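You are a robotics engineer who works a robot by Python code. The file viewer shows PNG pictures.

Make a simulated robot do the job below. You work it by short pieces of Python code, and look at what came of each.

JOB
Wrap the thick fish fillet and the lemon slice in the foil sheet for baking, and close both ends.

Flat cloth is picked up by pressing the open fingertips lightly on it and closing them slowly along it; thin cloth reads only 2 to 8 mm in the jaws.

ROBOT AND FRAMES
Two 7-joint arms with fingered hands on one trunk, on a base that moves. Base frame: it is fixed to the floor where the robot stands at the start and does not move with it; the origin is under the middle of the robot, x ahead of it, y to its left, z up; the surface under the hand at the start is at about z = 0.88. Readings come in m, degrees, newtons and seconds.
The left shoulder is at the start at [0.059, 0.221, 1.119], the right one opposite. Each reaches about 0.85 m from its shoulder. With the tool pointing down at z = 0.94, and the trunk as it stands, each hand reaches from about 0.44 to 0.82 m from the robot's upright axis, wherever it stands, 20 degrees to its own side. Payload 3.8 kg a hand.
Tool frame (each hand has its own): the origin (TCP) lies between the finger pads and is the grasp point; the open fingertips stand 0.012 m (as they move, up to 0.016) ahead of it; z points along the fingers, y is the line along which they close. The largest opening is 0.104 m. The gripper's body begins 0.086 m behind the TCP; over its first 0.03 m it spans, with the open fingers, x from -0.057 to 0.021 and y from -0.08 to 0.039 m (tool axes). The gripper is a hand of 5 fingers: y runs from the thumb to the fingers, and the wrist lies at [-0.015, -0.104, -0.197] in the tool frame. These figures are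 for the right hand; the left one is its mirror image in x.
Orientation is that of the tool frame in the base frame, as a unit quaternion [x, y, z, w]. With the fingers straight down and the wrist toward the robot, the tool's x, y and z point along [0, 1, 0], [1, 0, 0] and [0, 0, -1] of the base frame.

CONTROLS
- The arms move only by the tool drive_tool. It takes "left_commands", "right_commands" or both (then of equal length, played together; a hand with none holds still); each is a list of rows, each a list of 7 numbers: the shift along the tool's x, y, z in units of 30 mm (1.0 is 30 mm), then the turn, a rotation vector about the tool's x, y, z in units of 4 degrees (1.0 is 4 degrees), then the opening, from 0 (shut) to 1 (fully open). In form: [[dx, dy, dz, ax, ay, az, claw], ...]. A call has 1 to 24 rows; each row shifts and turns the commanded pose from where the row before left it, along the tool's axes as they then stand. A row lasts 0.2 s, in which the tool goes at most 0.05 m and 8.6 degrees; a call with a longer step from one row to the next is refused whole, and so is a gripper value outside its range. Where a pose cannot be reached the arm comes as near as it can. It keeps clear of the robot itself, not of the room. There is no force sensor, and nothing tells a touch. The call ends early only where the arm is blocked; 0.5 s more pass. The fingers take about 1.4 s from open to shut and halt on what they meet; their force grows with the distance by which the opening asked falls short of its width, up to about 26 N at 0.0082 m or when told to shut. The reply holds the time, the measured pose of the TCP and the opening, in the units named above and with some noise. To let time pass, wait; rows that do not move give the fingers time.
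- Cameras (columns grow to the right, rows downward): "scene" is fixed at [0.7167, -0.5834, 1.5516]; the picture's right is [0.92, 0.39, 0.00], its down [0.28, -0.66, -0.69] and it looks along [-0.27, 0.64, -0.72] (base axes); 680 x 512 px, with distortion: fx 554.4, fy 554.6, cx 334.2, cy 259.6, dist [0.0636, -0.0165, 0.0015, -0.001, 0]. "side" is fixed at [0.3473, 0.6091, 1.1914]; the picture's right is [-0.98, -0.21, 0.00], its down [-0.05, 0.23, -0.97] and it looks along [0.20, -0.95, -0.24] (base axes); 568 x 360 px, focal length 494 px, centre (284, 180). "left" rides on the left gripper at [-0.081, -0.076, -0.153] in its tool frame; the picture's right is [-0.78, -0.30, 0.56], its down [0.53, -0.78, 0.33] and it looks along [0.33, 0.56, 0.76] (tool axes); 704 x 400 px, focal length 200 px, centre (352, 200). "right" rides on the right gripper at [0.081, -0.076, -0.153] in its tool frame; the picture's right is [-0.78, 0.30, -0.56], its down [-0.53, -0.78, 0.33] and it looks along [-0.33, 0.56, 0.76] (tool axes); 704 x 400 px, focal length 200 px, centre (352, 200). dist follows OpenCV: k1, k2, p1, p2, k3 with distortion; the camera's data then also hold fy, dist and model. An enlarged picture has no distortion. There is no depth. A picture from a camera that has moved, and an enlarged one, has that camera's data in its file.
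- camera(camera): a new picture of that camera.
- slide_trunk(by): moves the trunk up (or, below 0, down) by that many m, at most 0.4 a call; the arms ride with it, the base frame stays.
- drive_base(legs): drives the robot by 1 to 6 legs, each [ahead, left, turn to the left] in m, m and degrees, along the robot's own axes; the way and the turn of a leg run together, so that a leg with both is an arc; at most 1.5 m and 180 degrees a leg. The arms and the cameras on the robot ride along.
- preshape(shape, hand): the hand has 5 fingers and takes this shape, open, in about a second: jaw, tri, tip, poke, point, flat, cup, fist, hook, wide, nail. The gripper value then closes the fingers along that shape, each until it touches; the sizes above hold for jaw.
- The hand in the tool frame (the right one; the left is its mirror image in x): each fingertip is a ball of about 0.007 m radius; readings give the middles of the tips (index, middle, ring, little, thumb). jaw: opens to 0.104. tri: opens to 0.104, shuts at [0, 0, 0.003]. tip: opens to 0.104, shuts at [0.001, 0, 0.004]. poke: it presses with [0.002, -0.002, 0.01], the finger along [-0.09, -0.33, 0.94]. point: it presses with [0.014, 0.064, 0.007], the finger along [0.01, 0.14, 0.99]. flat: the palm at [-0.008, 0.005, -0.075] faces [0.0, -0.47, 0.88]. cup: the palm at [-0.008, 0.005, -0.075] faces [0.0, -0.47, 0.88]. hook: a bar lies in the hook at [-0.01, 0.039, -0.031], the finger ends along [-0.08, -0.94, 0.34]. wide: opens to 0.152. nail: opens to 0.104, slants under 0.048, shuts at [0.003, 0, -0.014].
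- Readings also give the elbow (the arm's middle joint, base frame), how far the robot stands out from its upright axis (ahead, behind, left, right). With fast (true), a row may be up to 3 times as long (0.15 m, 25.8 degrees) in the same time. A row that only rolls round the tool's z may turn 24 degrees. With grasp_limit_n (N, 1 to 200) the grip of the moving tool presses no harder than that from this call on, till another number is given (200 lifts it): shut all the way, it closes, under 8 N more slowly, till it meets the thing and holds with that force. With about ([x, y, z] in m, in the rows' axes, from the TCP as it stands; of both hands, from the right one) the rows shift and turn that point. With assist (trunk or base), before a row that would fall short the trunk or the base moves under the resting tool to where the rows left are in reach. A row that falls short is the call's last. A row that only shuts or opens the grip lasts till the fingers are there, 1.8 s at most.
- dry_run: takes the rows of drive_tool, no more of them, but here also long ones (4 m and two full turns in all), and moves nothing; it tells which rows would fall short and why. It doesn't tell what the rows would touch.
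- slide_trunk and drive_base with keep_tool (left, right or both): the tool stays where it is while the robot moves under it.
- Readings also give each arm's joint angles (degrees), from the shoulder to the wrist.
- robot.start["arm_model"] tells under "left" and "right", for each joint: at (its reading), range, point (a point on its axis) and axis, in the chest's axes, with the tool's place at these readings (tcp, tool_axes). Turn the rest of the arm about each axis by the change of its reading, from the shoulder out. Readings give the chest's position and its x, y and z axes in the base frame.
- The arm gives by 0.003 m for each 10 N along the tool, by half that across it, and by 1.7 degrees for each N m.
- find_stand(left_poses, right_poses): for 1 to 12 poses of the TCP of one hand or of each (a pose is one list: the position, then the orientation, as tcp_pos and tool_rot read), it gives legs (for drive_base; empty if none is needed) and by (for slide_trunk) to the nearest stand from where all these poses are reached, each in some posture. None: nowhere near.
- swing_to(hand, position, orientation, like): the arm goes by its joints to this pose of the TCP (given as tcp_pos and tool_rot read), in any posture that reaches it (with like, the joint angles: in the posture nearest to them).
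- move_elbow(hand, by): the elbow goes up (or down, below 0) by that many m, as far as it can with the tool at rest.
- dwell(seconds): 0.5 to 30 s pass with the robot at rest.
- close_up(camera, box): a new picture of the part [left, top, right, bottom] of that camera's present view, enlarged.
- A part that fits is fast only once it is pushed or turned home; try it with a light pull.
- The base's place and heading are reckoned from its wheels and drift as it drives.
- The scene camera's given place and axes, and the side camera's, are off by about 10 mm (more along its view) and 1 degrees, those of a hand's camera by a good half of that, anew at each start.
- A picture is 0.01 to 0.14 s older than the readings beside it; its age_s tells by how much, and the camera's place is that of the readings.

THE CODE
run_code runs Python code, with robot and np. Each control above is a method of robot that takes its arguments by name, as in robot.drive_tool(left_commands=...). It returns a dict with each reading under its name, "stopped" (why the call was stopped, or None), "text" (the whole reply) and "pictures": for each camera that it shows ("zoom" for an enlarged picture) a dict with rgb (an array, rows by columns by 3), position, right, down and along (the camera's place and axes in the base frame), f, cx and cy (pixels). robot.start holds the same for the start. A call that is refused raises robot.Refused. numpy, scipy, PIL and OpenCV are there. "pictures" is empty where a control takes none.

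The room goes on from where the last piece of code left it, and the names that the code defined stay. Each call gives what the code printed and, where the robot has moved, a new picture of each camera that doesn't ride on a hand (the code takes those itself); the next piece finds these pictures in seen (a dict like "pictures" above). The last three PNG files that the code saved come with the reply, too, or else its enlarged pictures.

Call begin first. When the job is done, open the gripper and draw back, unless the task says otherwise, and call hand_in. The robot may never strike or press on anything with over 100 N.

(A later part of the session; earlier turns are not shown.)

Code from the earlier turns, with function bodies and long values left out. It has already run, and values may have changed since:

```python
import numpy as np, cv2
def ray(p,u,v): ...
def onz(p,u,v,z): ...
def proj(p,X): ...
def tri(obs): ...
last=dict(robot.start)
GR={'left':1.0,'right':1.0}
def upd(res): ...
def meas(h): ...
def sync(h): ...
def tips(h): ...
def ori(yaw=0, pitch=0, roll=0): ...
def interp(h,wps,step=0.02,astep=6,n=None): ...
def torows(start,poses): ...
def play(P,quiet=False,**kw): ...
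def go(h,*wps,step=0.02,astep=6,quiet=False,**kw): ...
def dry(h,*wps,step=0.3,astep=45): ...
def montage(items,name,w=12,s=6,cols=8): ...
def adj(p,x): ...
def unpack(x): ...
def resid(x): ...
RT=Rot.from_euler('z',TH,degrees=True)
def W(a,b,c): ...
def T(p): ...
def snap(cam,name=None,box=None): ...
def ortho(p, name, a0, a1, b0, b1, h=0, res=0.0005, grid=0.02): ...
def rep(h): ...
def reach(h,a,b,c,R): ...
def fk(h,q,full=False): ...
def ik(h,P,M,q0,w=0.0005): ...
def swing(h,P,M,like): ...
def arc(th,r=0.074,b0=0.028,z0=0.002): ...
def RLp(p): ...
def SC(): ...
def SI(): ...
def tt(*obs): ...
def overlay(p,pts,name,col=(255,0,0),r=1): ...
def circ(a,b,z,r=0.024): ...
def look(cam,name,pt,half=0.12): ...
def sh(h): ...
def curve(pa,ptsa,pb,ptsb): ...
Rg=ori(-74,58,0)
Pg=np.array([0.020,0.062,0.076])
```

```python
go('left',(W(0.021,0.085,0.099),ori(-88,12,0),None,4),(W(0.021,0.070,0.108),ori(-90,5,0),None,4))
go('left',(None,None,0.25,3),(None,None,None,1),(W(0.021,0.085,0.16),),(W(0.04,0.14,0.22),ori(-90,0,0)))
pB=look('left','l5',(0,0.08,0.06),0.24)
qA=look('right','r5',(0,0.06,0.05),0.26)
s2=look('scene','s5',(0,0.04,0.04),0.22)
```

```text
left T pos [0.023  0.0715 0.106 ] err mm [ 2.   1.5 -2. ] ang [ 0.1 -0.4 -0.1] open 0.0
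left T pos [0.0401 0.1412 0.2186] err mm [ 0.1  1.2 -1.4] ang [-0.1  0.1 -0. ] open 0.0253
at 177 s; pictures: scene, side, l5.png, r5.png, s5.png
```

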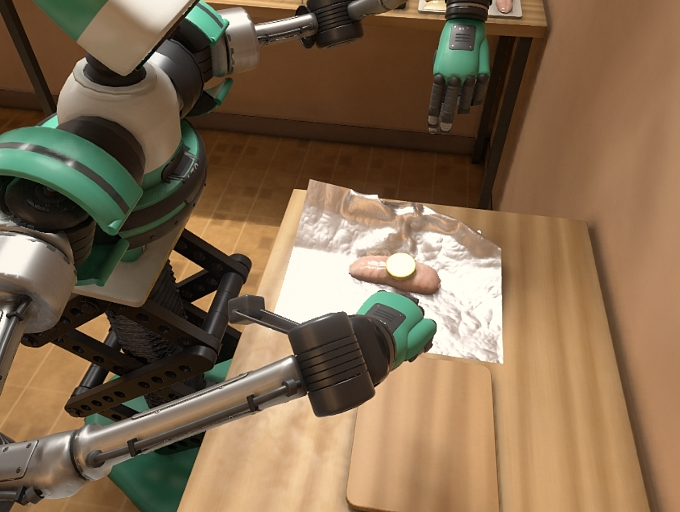

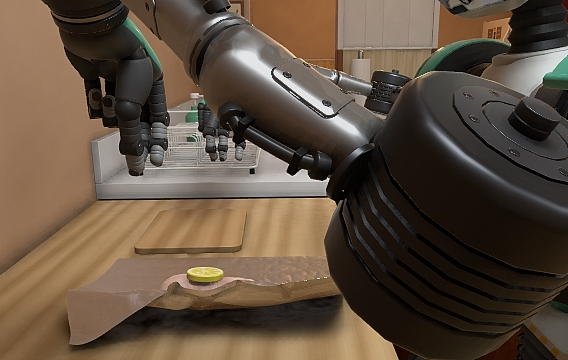

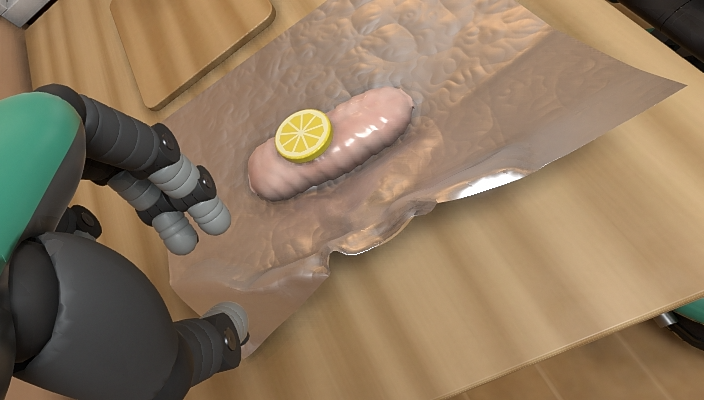

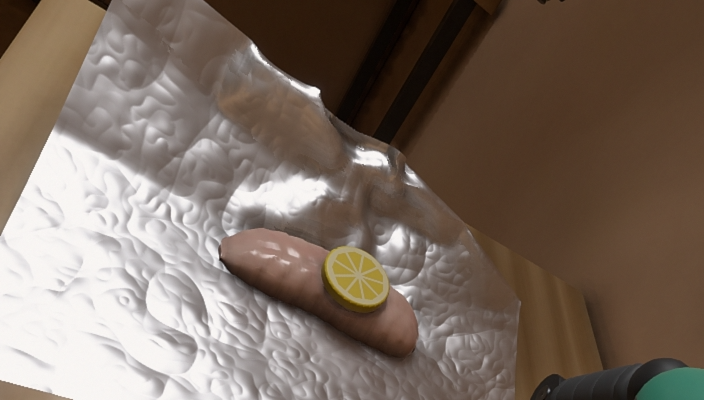

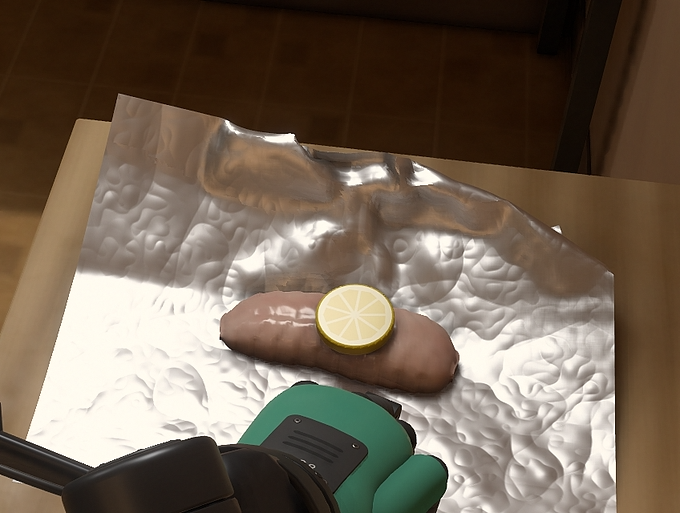

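```python
print('NL',tt((pB,686,85),(s2,118,94)))
curve(s2,[(224,120),(260,133),(294,134),(303,146),(340,152),(383,152),(410,155)],pB,[(600,135),(530,175),(480,193),(440,203),(420,213),(390,240),(350,255),(332,253),(328,275),(290,315)])
print('FL',tt((s2,558,226),(SI(),70,345)))
print('far bend',tt((s2,613,273),(SI(),67,291),(qA,520,302)))
for y,pp,a,b,z in [(90,-30,-0.02,0.10,0.075),(80,-30,-0.02,0.10,0.075),(90,0,-0.02,0.02,0.11),(90,45,-0.02,-0.045,0.04),(90,60,-0.02,-0.045,0.03)]:
    q_,e,ea=ik('right',W(a,b,z),ori(y,pp,0),np.array(last['right_joint angles']));pts=fk('right',q_,True)[2]
    print((y,pp,b,z),np.round(q_),round(e,1),round(ea,1),'elbow',T(pts[3]),'wrist',T(pts[5]))
```

```text
NL (array([-0.1639,  0.1233,  0.0875]), [0.0009, 0.0009])
(224, 120) [-0.0908  0.1233  0.0747] [0.0, 0.0]
(260, 133) [-0.0656  0.1183  0.071 ] [0.0, 0.0]
(294, 134) [-0.0426  0.1142  0.0766] [0.0001, 0.0001]
(303, 146) [-0.0359  0.1117  0.0693] [0.0001, 0.0001]
(340, 152) [-0.0111  0.1154  0.0646] [0.0001, 0.0001]
(383, 152) [0.017  0.1144 0.0695] [0.0001, 0.0001]
(410, 155) [0.0351 0.1165 0.0677] [0.0, 0.0]
FL (array([0.1408, 0.1256, 0.0113]), [0.0014, 0.0014])
far bend (array([0.1691, 0.0558, 0.0414]), [0.0018, 0.0009, 0.0018])
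(90, -30, 0.1, 0.075) [104.   5. -86.  81.  95. -88. -13.] 0.0 0.0 elbow [-0.109  -0.2027  0.2668] wrist [-0.0049  0.1082  0.298 ]
(80, -30, 0.1, 0.075) [103.   6. -85.  82.  93. -89.  -3.] 0.0 0.0 elbow [-0.1087 -0.2048  0.2636] wrist [-0.0037  0.1054  0.298 ]
(90, 0, 0.02, 0.11) [ 91.  38. -69. 106. 102. -72. -23.] 0.0 0.0 elbow [-0.1547 -0.363   0.2156] wrist [-0.0049 -0.0844  0.3072]
(90, 45, -0.045, 0.04) [ 45.  57. -46. 106. 142. -53. -82.] 0.0 0.0 elbow [-0.2805 -0.4386  0.1105] wrist [-0.0049 -0.2583  0.1055]
(90, 60, -0.045, 0.03) [ 34.  50. -40.  98. 153. -59. -97.] 0.0 0.0 elbow [-0.296  -0.4186  0.0702] wrist [-0.0049 -0.268   0.0381]
at 177 s; pictures: none, as the robot has not moved
```

```python
go('left',(W(0.12,0.30,0.16),ori(-80,10,0)),step=0.03)
upd(robot.preshape(shape='tip',hand='right'));GR['right']=1.0
Rr=ori(85,-35,0)
Pg=np.array([-0.018,0.098,0.060]);zt=RT.inv().apply(Rr.apply([0,0,1]))
go('right',(W(-0.02,-0.05,0.18),ori(85,-10,0),0.45),(W(*(Pg-0.06*zt)),Rr),step=0.03)
print(last['right_fingertips'],last['right_joint angles'])
go('right',(W(*Pg),),step=0.01)
print(T(tips('right')))
qA=look('right','r5',Pg,0.12)
pB=look('left','l5',Pg,0.14)
```

```text
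left T pos [0.1208 0.3016 0.1574] err mm [ 0.8  1.6 -2.6] ang [ 0.2  0.  -0.3] open 0.0253
right T pos [-0.0156  0.1336  0.1078] err mm [-0.6  1.3 -1.3] ang [0.1 0.  0.2] open 0.0457
[[0.0001, 0.0315, 0.0038], [-0.0096, -0.0029, -0.047], [-0.0249, -0.0074, -0.0551], [-0.0359, -0.0077, -0.0613], [-0.0002, -0.0319, 0.0028]] [107.2, -6.0, -84.3, 66.7, 95.3, -95.4, -11.3]
right T pos [-0.0196  0.098   0.0584] err mm [-1.6  0.  -1.6] ang [ 0.1 -0.1  0.1] open 0.0457
[[-0.0176  0.1216  0.0373]
 [-0.008   0.1216  0.0986]
 [ 0.0073  0.1213  0.1079]
 [ 0.0185  0.1236  0.1132]
 [-0.0218  0.0704  0.0743]]
at 186 s; pictures: scene, side, r5.png, l5.png
```

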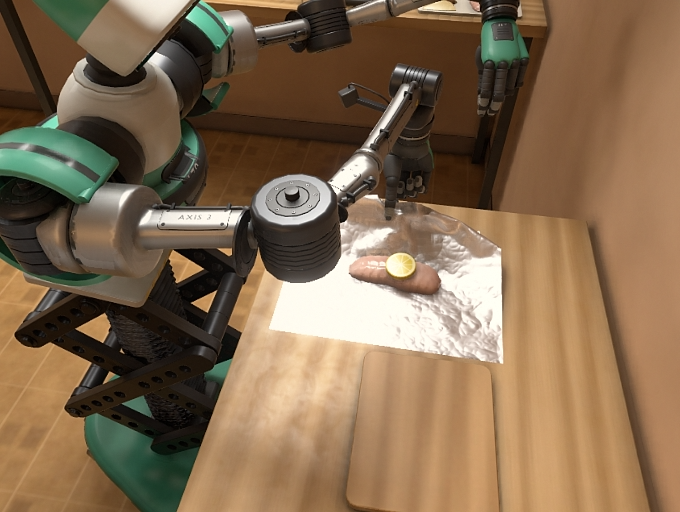

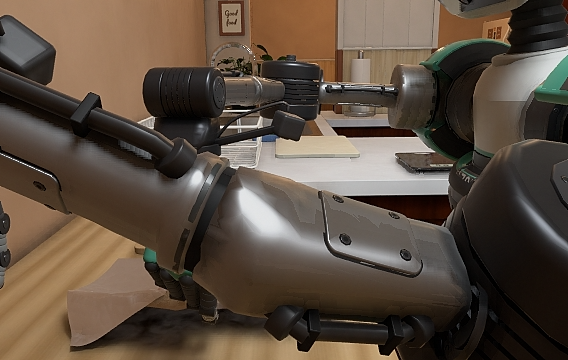

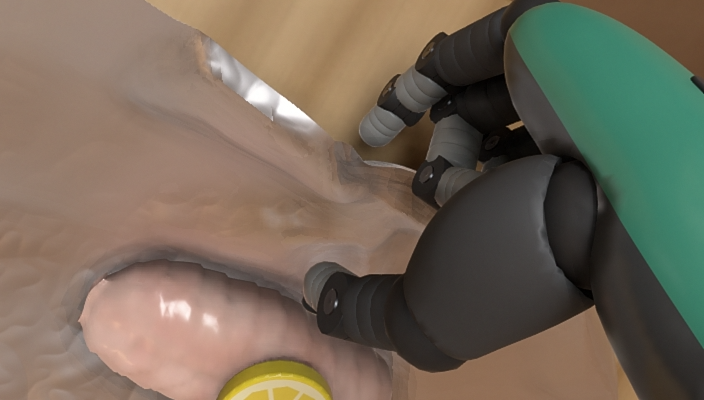

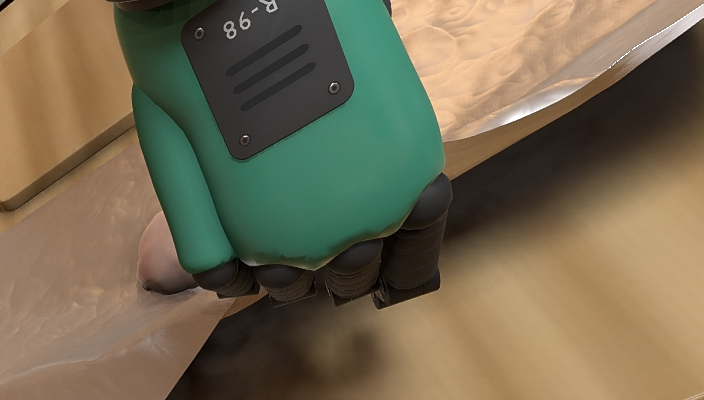

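```python
go('right',(None,None,0.0,6),(None,None,0,2),grasp_limit_n=8)
print(T(tips('right'))[[0,4]])
wps=[]
for th in np.linspace(42,92,10):
    wps.append((W(-0.018,0.022+0.093*np.cos(np.radians(th)),0.006+0.093*np.sin(np.radians(th))),ori(88,-35+(th-36)*35/56,0),None,1))
go('right',*wps)
qA=look('right','r5',(0,0.02,0.06),0.2)
pB=look('left','l5',(0,0.02,0.06),0.24)
```

```text
right T pos [-0.0192  0.0976  0.0583] err mm [-1.2 -0.4 -1.7] ang [0.1 0.  0.2] open 0.0047
[[-0.021   0.1017  0.0523]
 [-0.0203  0.0898  0.0609]]
right T pos [-0.0184  0.0187  0.0996] err mm [-0.4 -0.   0.7] ang [ 0.1 -0.   0. ] open 0.0045
at 195 s; pictures: scene, side, r5.png, l5.png
```

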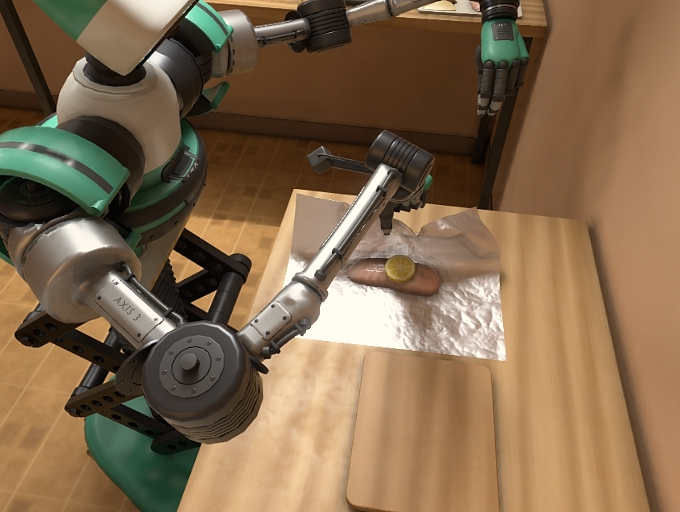

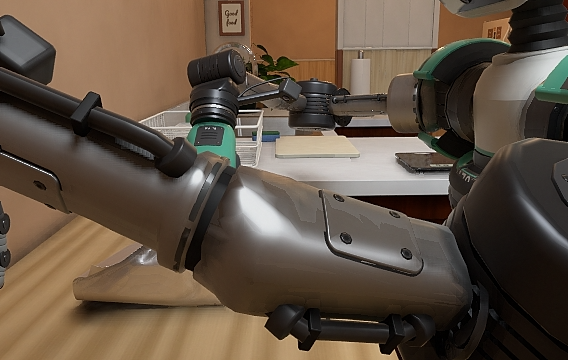

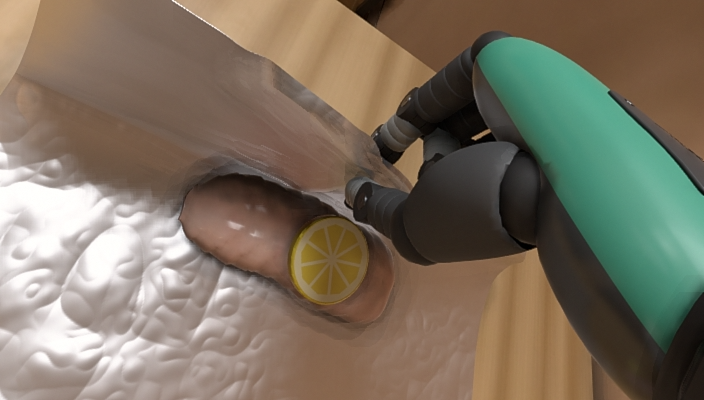

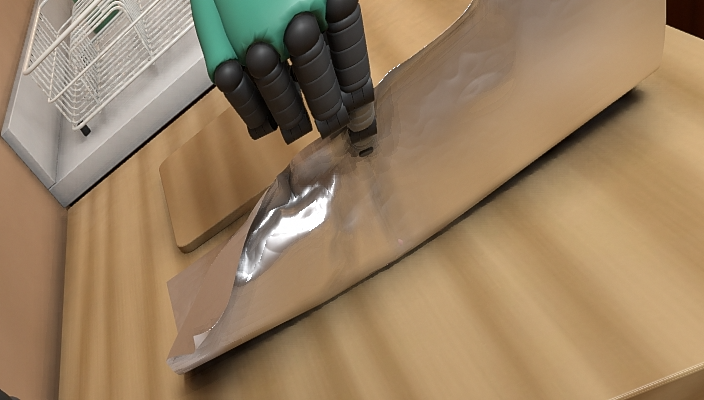

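```python
print('lemon',tt((qA,331,258),(SC(),400,266)))
wps=[]
for th in np.linspace(100,140,6):
    wps.append((W(-0.018,0.020+0.057*np.cos(np.radians(th)),0.040+0.057*np.sin(np.radians(th))),ori(88,(th-92)*0.55,0),None,1))
go('right',*wps)
qA=look('right','r5',(0,0.02,0.04),0.2)
pB=look('left','l5',(0,0.02,0.06),0.24)
```

```text
lemon (array([ 0.0108, -0.0073,  0.0341]), [0.0001, 0.0001])
right T pos [-0.0188 -0.0261  0.0762] err mm [-0.8 -2.4 -0.4] ang [-0.1  0.1 -0. ] open 0.0045
at 197 s; pictures: scene, side, r5.png, l5.png
```

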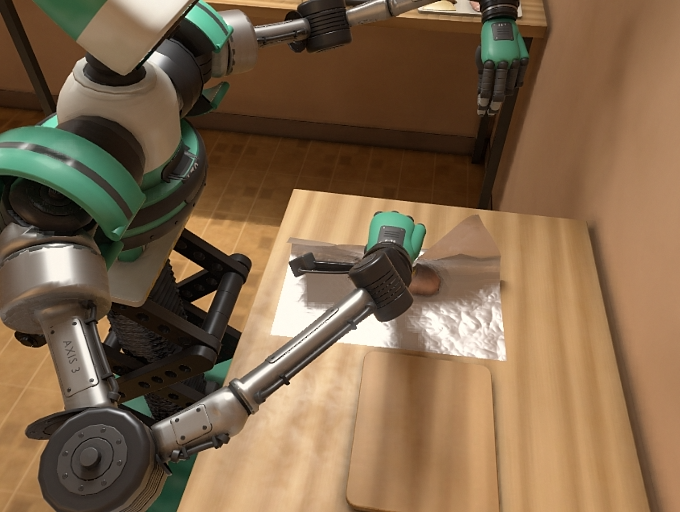

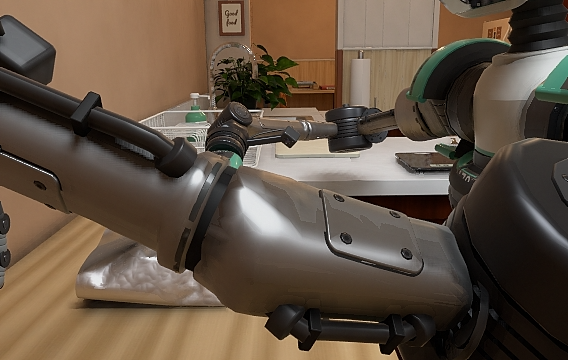

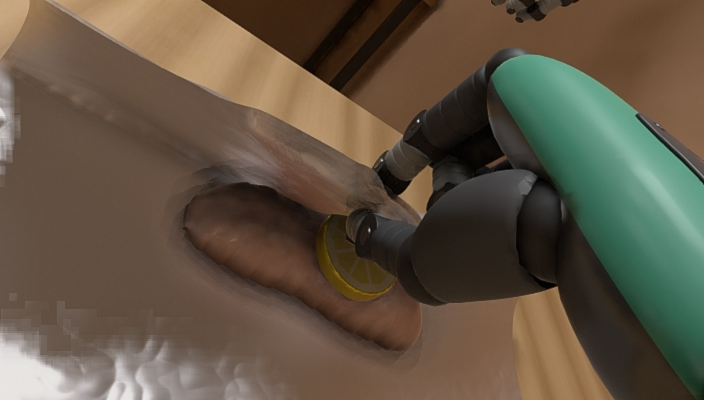

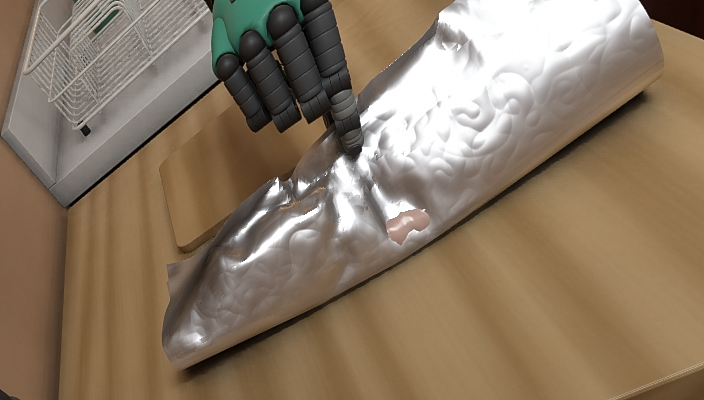

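```python
go('right',(W(-0.018,-0.029,0.062),ori(88,34,0),None,3),(W(-0.018,-0.032,0.046),ori(88,40,0),None,3))
qA=look('right','r5',(0,0.0,0.03),0.2)
go('left',(W(0.10,0.17,0.17),ori(-85,0,0)),step=0.03)
pB=look('left','l5',(0,0.0,0.04),0.26)
s2=look('scene','s5',(0,0.0,0.04),0.22)
```

```text
right T pos [-0.0164 -0.0327  0.0463] err mm [ 1.6 -0.7  0.3] ang [-0.1 -0.  -0.1] open 0.0044
left T pos [0.0994 0.1716 0.169 ] err mm [-0.6  1.6 -1. ] ang [0.2 0.1 0.2] open 0.0253
at 201 s; pictures: scene, side, r5.png, l5.png, s5.png
```

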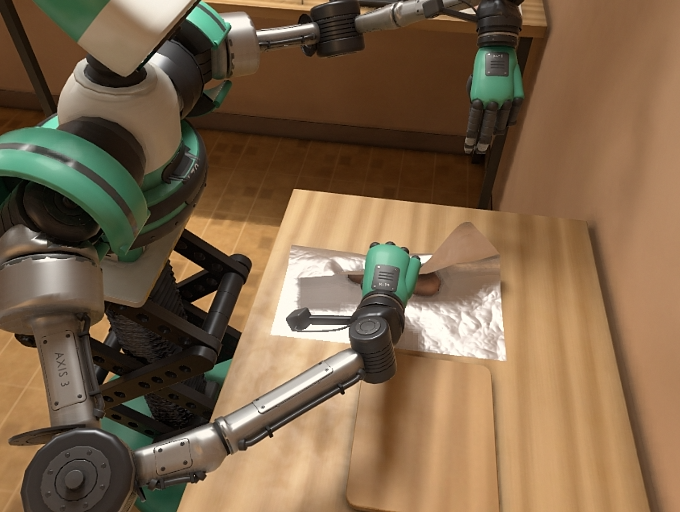

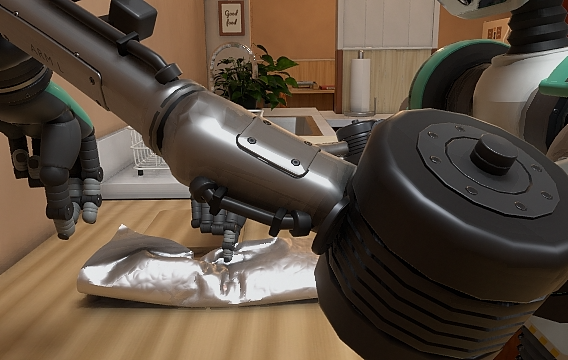

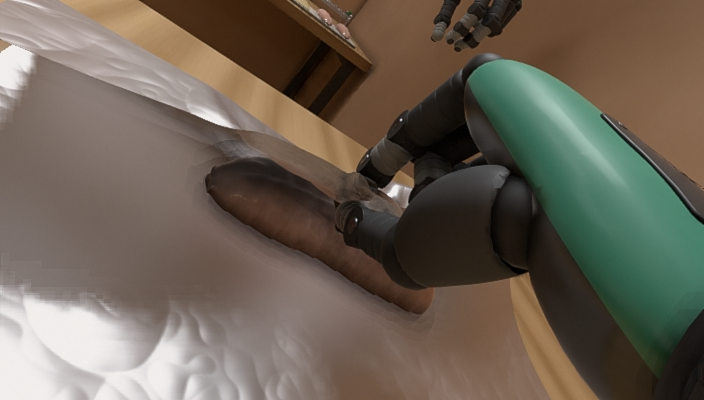

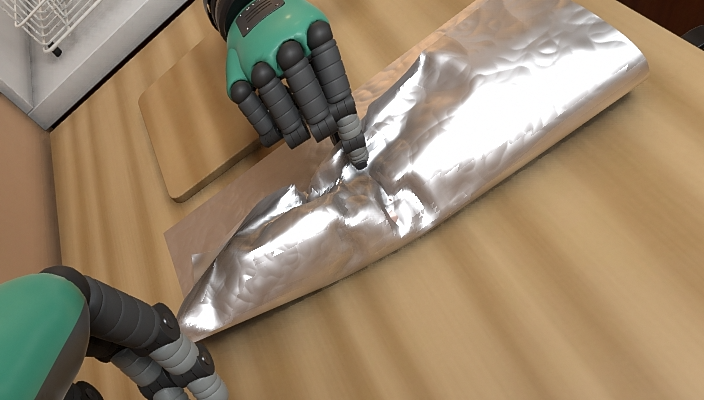

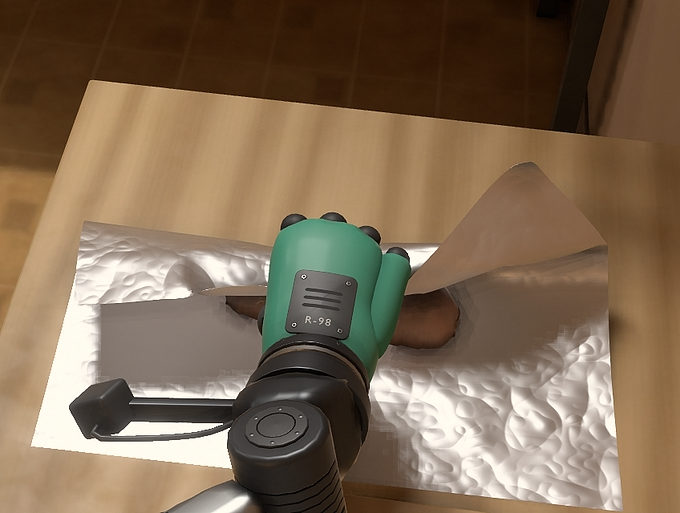

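```python
print('FL',tt((s2,522,163),(SI(),122,224),(pB,213,263)), tt((s2,522,163),(SI(),122,224)))
print('far bend',tt((s2,607,247),(SI(),78,273)))
print('far bottom',T(onz(SI(),77,292,.885)))
print('near loop',tt((s2,83,222),(pB,640,45)))
print('near bottom',T(onz(pB,648,78,.886)))
print('kink',tt((s2,198,291),(pB,421,53),(qA,238,132)))
for z_ in (.03,.045,.06): print('NL',T(onz(s2,77,303,.879+z_)))
print('NR',T(onz(s2,32,445,.881)),'FR',T(onz(s2,622,510,.881)))
for uv in [(245,327),(330,285),(430,235),(530,163),(600,112)]: print(T(onz(pB,*uv,.886)))
```

```text
FL (array([0.1004, 0.0338, 0.1112]), [0.0032, 0.0069, 0.0067]) (array([0.1028, 0.0262, 0.1151]), [0.0018, 0.0018])
far bend (array([0.1652, 0.027 , 0.0515]), [0.0, 0.0])
far bottom [ 0.1871 -0.0129  0.006 ]
near loop (array([-0.1744,  0.0099,  0.0348]), [0.0013, 0.0013])
near bottom [-0.1822  0.0139  0.007 ]
kink (array([-0.0853, -0.0643,  0.0612]), [0.0018, 0.0007, 0.0016])
NL [-0.162  -0.0584  0.03  ]
NL [-0.158  -0.0715  0.045 ]
NL [-0.1541 -0.0847  0.06  ]
NR [-0.17   -0.1511  0.002 ] FR [ 0.1783 -0.1385  0.002 ]
[0.1246 0.029  0.007 ]
[0.046  0.0337 0.007 ]
[-0.0319  0.0379  0.007 ]
[-0.1061  0.026   0.007 ]
[-0.1528  0.0182  0.007 ]
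at 201 s; pictures: none, as the robot has not moved
```

```python
res=upd(robot.preshape(shape='flat',hand='left'));GR['left']=1.0
print(res['text'])
for y,pp,a,b,z in [(-90,20,0.12,0.15,0.03),(-90,20,0.12,0.05,-0.04),(-90,27,0.12,0.07,-0.055),(-80,27,0.11,0.07,-0.055),(-90,27,-0.14,0.07,-0.055)]:
    q_,e,ea=ik('left',W(a,b,z),ori(y,pp,0),np.array(last['left_joint angles']));pts=fk('left',q_,True)[2]
    print((y,pp,b,z),np.round(q_),round(e,1),round(ea,1),'elbow',T(pts[3]),'wrist',T(pts[5]))
go('left',(W(0.12,0.17,0.10),ori(-90,27,0)),step=0.03)
print(T(tips('left')))
snap('left','l5');
snap('scene','s5',box=[400,60,580,220]);
```

```text
time: 201.9
left_tcp_pos: [0.627, 0.2253, 1.0474]
left_tool_rot: [0.987, 0.158, -0.001, -0.002]
left_opening: 0.0959
left_shape: flat
left_fingertips: [[-0.0111, 0.0904, -0.0197], [0.0101, 0.1033, -0.0163], [0.0316, 0.0917, -0.0183], [0.0567, 0.0688, -0.029], [-0.0461, 0.0536, -0.0458]]
left_joint angles: [92.3, 39.6, -56.5, 75.5, 105.4, -92.3, -46.9]
left_elbow: [0.3167, 0.3912, 1.1066]
right_tcp_pos: [0.5608, -0.0017, 0.9253]
right_tool_rot: [-0.089, 0.936, 0.34, -0.032]
right_opening: 0.0044
right_shape: tip
right_fingertips: [[0.0012, 0.0058, 0.003], [-0.0078, -0.0023, -0.0591], [-0.025, -0.0044, -0.0667], [-0.0369, -0.0048, -0.0694], [0.0, -0.0067, 0.0016]]
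right_joint angles: [53.6, 59.3, -54.5, 109.4, 137.9, -46.6, -75.2]
right_elbow: [0.4057, -0.4589, 1.0108]
trunk travel left (down, up): [-0.204, 0.252]
robot x, y, heading: [0.1196, -0.0554, 13.1]
stands out: [0.632, 0.389, 0.466, 0.537]
chest position: [0.135, -0.0529, 1.1288]
chest axes: [[0.9587, 0.2293, -0.1684], [-0.2326, 0.9726, 0.0001], [0.1638, 0.0391, 0.9857]]
(-90, 20, 0.15, 0.03) [ 73.  39. -54.  67. 117. -78. -73.] 0.0 0.0 elbow [-0.1819  0.3995  0.1485] wrist [0.135  0.3156 0.1797]
(-90, 20, 0.05, -0.04) [ 67.  27. -55.  64. 109. -69. -72.] 0.0 0.0 elbow [-0.1677  0.3453  0.1113] wrist [0.135  0.2156 0.1097]
(-90, 27, 0.07, -0.055) [ 63.  27. -51.  60. 115. -71. -81.] 0.0 0.0 elbow [-0.179   0.3492  0.0957] wrist [0.135  0.2526 0.0734]
(-80, 27, 0.07, -0.055) [ 57.  35. -51.  76. 112. -57. -70.] 0.0 0.0 elbow [-0.2086  0.3841  0.0851] wrist [0.0931 0.2524 0.0734]
(-90, 27, 0.07, -0.055) [ 47.  71. -67. 128. 121. -35. -72.] 0.0 0.0 elbow [-0.3247  0.5019  0.1535] wrist [-0.125   0.2526  0.0734]
left T pos [0.1215 0.1723 0.097 ] err mm [ 1.5  2.3 -3. ] ang [-0.  -0.2  0. ] open 0.0959
[[0.1099 0.0983 0.1627]
 [0.1323 0.0869 0.1625]
 [0.1524 0.0961 0.1609]
 [0.1762 0.1211 0.1636]
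 [0.081  0.1426 0.1646]]
at 204 s; pictures: scene, side, l5.png, s5.png
```

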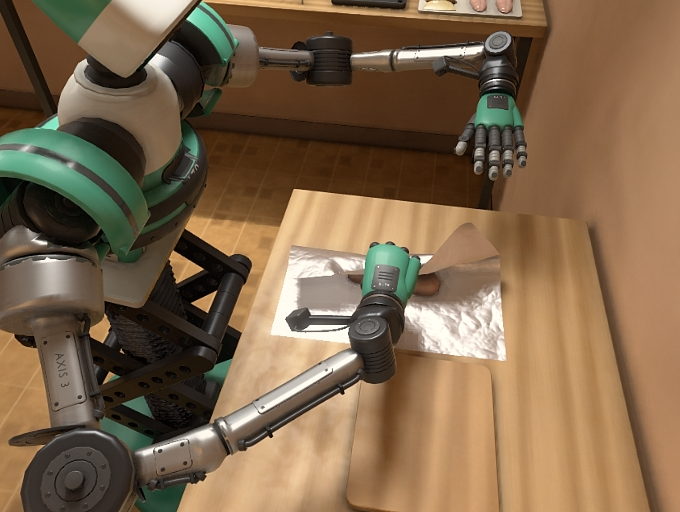

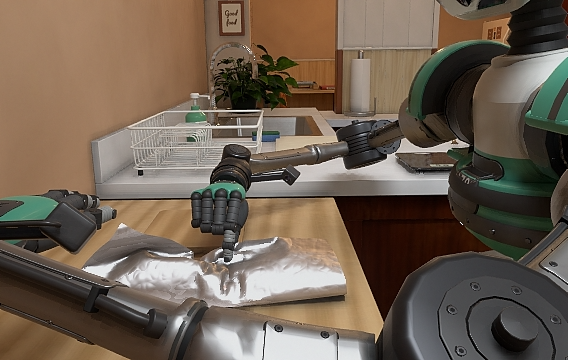

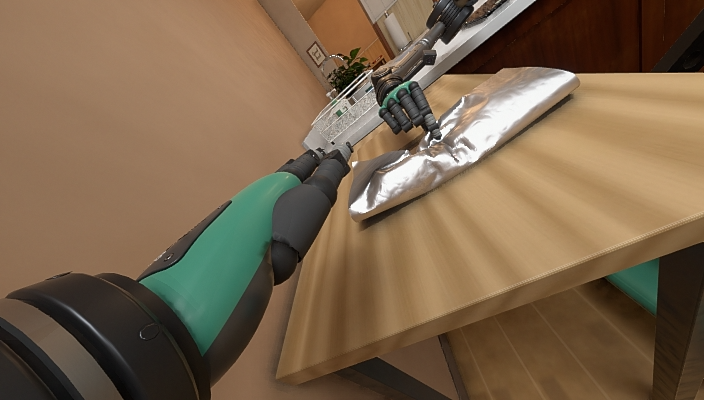

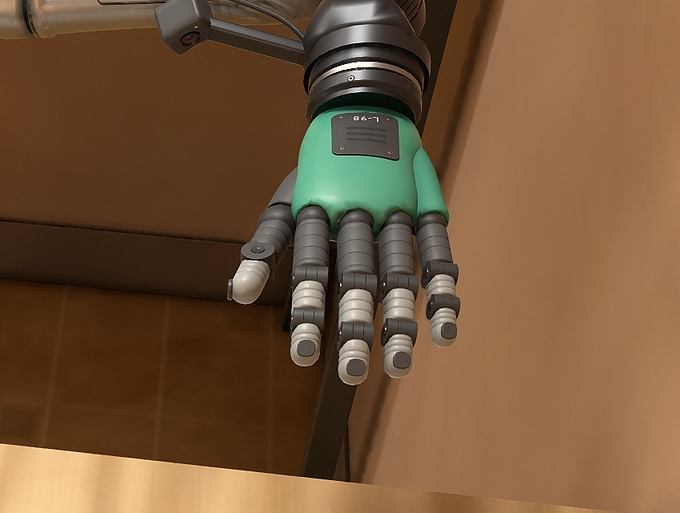

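```python
TIPM={'left':np.array([0.0101,0.1033,-0.0163]),'right':np.array([-0.0101,0.1033,-0.0163])}
def flatp(h,a,b,z,R,n=None):
    w=(W(a,b,z)-R.apply(TIPM[h]),R,None)
    return w if n is None else w+(n,)
Rf=ori(-90,12,0)
go('left',flatp('left',0.128,0.08,0.10,Rf),flatp('left',0.128,0.055,0.075,Rf),step=0.02)
go('left',flatp('left',0.128,0.0,0.075,Rf),flatp('left',0.133,-0.025,0.062,Rf),step=0.007)
s2=look('scene','s5',(0.08,0.0,0.04),0.16)
pB=look('left','l5',(0.08,0.0,0.04),0.2)
```

```text
left T pos [0.1187 0.1547 0.0331] err mm [ 0.8  2.  -4.5] ang [ 0.3 -0.1 -0.1] open 0.0959
left T pos [0.1231 0.0737 0.0221] err mm [ 0.2  1.1 -2.5] ang [ 0.3 -0.1 -0.1] open 0.0959
at 209 s; pictures: scene, side, s5.png, l5.png
```

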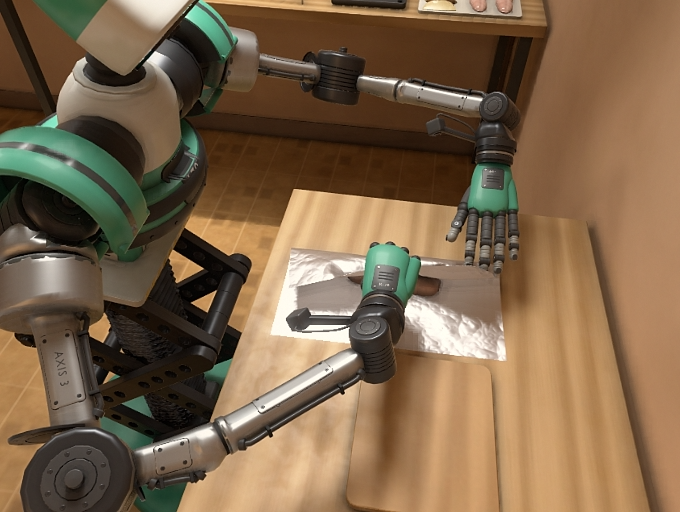

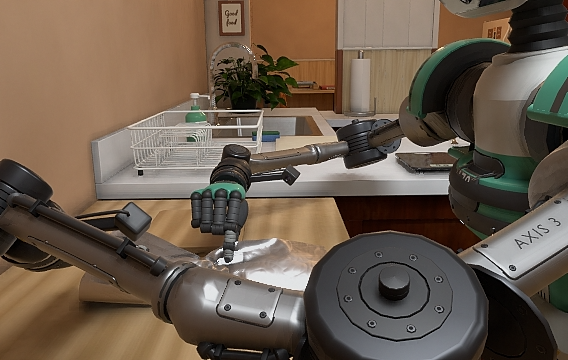

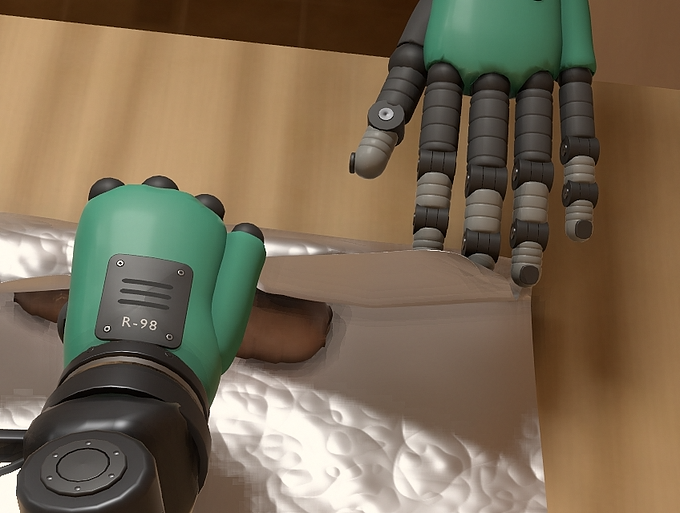

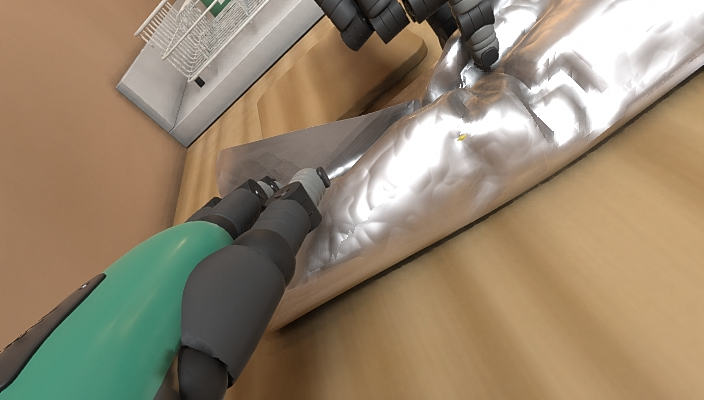

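```python
Rf=ori(-90,17,0)
go('left',flatp('left',0.138,-0.05,0.05,Rf),flatp('left',0.14,-0.06,0.03,Rf),flatp('left',0.14,-0.06,0.02,Rf),step=0.006)
print(T(tips('left')))
s2=look('scene','s5',(0.08,0.0,0.02),0.16)
pB=look('left','l5',(0.08,0.0,0.02),0.2)
```

```text
left T pos [ 0.1295  0.0354 -0.0277] err mm [-0.4  1.4 -1.9] ang [0.4 0.3 0.1] open 0.0959
[[ 0.1184 -0.0493  0.0236]
 [ 0.1408 -0.0604  0.0212]
 [ 0.1609 -0.0511  0.0212]
 [ 0.1848 -0.0269  0.0281]
 [ 0.0894 -0.0045  0.0333]]
at 214 s; pictures: scene, side, s5.png, l5.png
```

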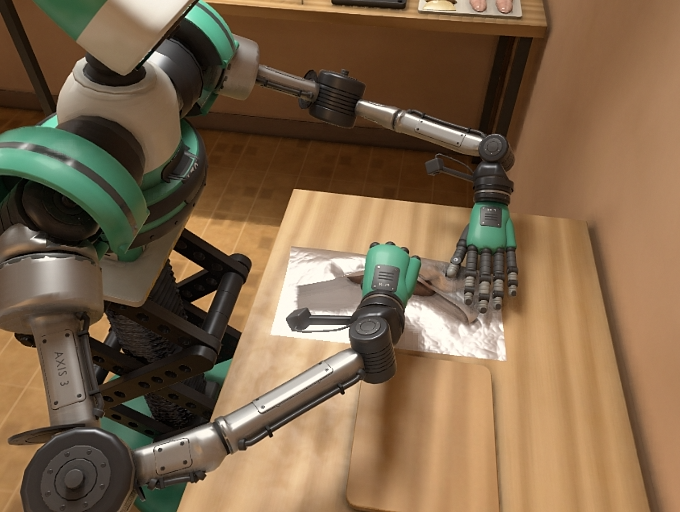

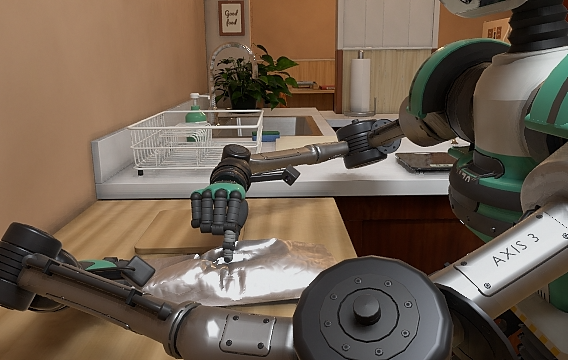

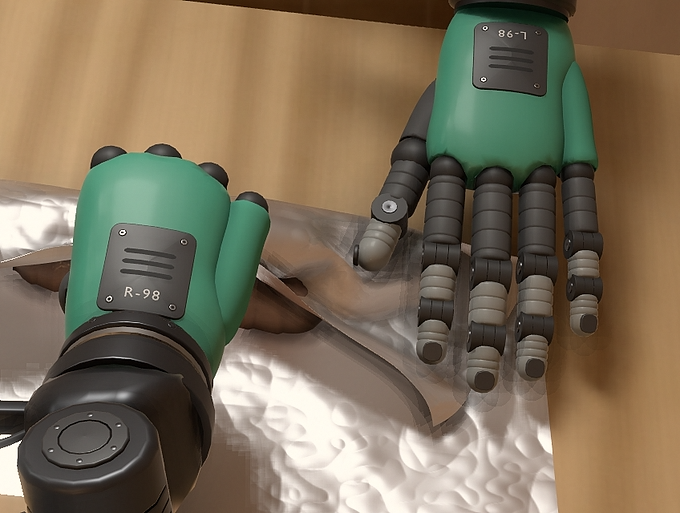

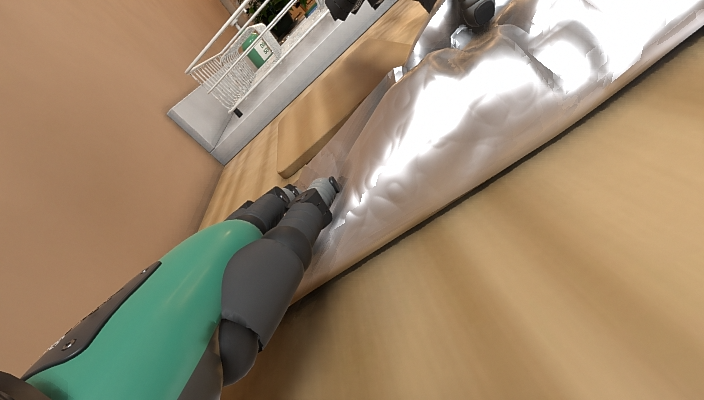

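```python
Rf=ori(-90,21,0)
go('left',flatp('left',0.14,-0.058,0.009,Rf,4),(None,None,None,2))
print(T(tips('left')))
pB=look('left','l5',(0.10,0.0,0.02),0.16)
Rf=ori(-90,15,0)
go('left',flatp('left',0.14,-0.055,0.025,Rf,3),flatp('left',0.14,0.008,0.028,Rf,5),flatp('left',0.14,0.008,0.008,Rf,5),(None,None,None,2))
print(T(tips('left')))
s2=look('scene','s5',(0.08,0.0,0.02),0.16)
```

```text
left T pos [ 0.1314  0.0353 -0.0475] err mm [ 1.5  2.7 -4.3] ang [ 0.2 -0.1 -0.1] open 0.0959
[[ 0.1196 -0.0455  0.0097]
 [ 0.142  -0.0568  0.0082]
 [ 0.1621 -0.0476  0.0076]
 [ 0.1861 -0.023   0.013 ]
 [ 0.0907 -0.      0.0159]]
left T pos [ 0.1286  0.1054 -0.0372] err mm [-1.3  1.8 -2.7] ang [ 0.2 -0.   0.1] open 0.0959
[[0.1174 0.0182 0.0115]
 [0.1397 0.0081 0.0087]
 [0.1605 0.0176 0.011 ]
 [0.1836 0.0414 0.0169]
 [0.0882 0.0635 0.0222]]
at 219 s; pictures: scene, side, l5.png, s5.png
```

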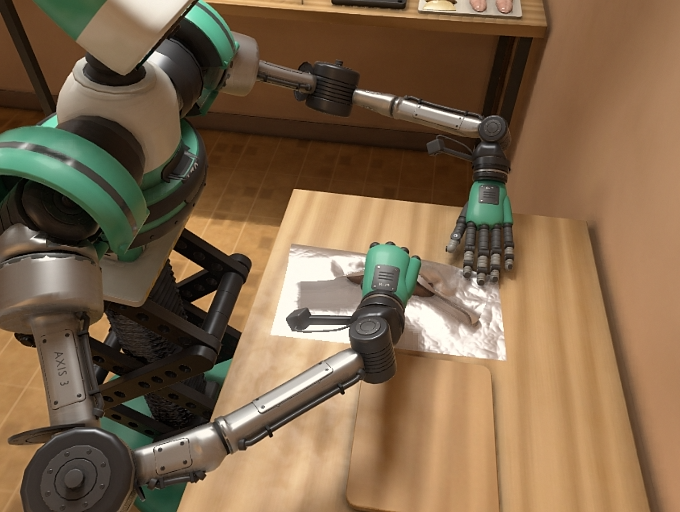

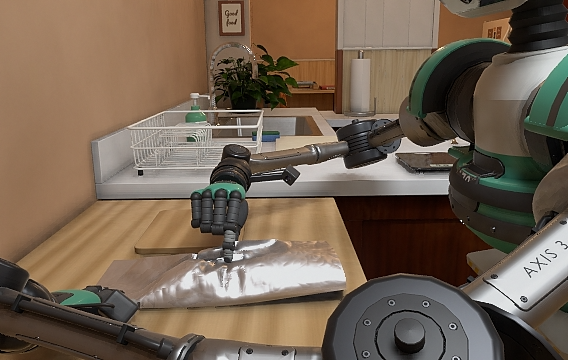

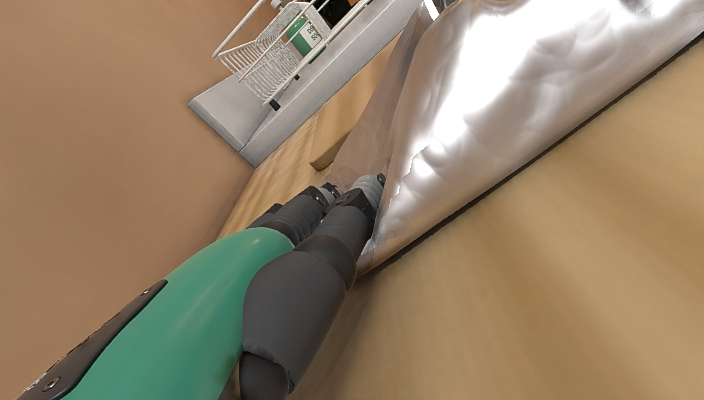

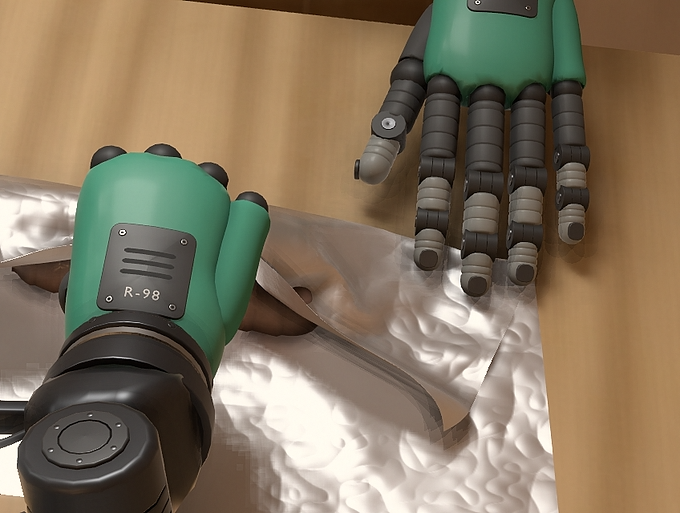

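```python
Rf=ori(-90,15,0)
go('left',flatp('left',0.14,0.01,0.04,Rf,3),flatp('left',0.12,0.08,0.10,Rf),flatp('left',-0.14,0.06,0.11,Rf),step=0.025)
print(last['left_joint angles'])
s2=look('scene','s5',(0.0,0.0,0.02),0.22)
pB=look('left','l5',(-0.05,0.0,0.02),0.24)
d=look('side','d5',(0.0,0.0,0.02),0.22)
```

```text
left T pos [-0.1479  0.1574  0.0656] err mm [ 2.2  1.9 -1.9] ang [ 0.3 -0.   0.1] open 0.0959
[50.8, 90.4, -44.5, 137.7, 129.8, -52.9, -58.4]
at 228 s; pictures: scene, side, s5.png, l5.png, d5.png
```

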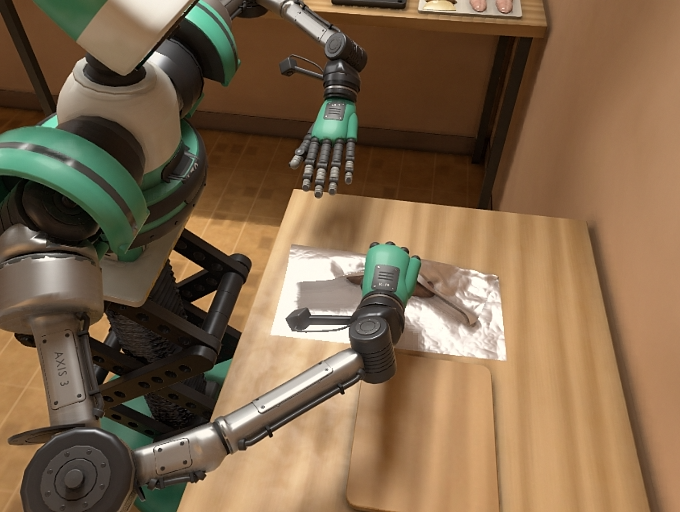

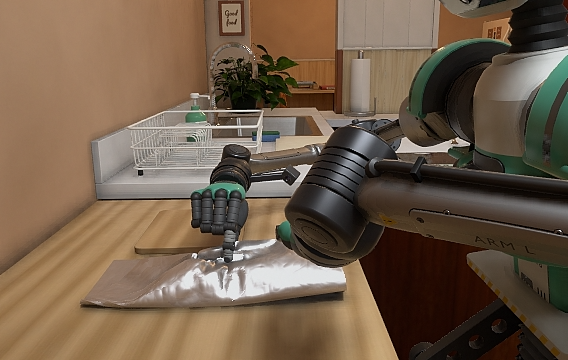

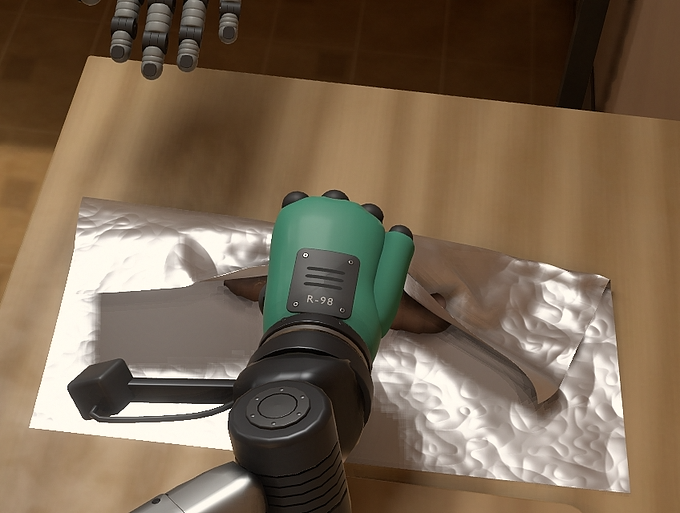

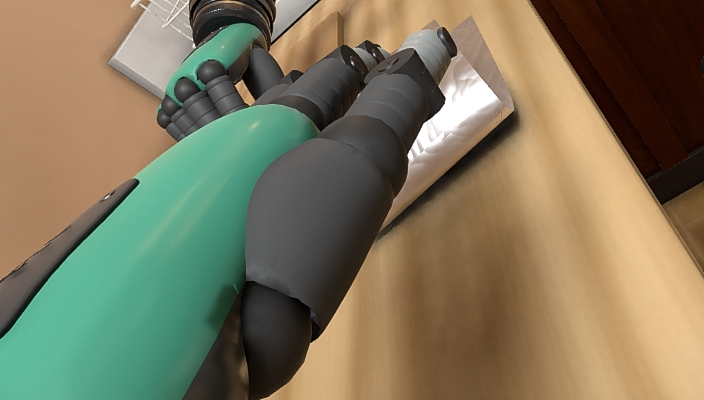

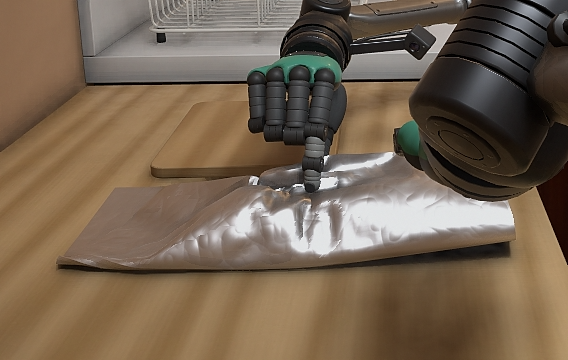

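```python
Rf=ori(-90,19,0)
go('left',flatp('left',-0.145,-0.05,0.085,Rf),step=0.025)
go('left',flatp('left',-0.145,-0.056,0.03,Rf),flatp('left',-0.145,-0.056,0.011,ori(-90,21,0)),(None,None,None,1),step=0.006)
print(T(tips('left')),last['left_joint angles'])
s2=look('scene','s4',(-0.05,0.0,0.02),0.2)
Rf=ori(-90,15,0)
go('left',flatp('left',-0.145,-0.055,0.027,Rf,3),flatp('left',-0.145,0.004,0.030,Rf,5),flatp('left',-0.145,0.004,0.008,Rf,5),(None,None,None,2))
print(T(tips('left')))
s2=look('scene','s5',(-0.05,0.0,0.02),0.2)
```

```text
left T pos [-0.1552  0.0461  0.0332] err mm [-0.1  3.7 -2.8] ang [ 0.3  0.2 -0.2] open 0.0959
left T pos [-0.1539  0.0365 -0.0434] err mm [ 1.2  1.9 -2.2] ang [ 0.  -0.1 -0.1] open 0.0959
[[-0.1655 -0.0449  0.0144]
 [-0.1433 -0.0553  0.0127]
 [-0.1225 -0.0457  0.014 ]
 [-0.0992 -0.0216  0.0173]
 [-0.1946  0.0014  0.0202]] [43.8, 63.6, -61.1, 133.3, 94.7, -39.8, -44.8]
left T pos [-0.154   0.1008 -0.0372] err mm [ 1.1  1.2 -2.7] ang [ 0.1 -0.1 -0.2] open 0.0959
[[-0.1658  0.0138  0.0117]
 [-0.1436  0.0035  0.0089]
 [-0.122   0.0128  0.0119]
 [-0.0995  0.0365  0.0171]
 [-0.1948  0.0593  0.0223]]
at 240 s; pictures: scene, side, s4.png, s5.png
```

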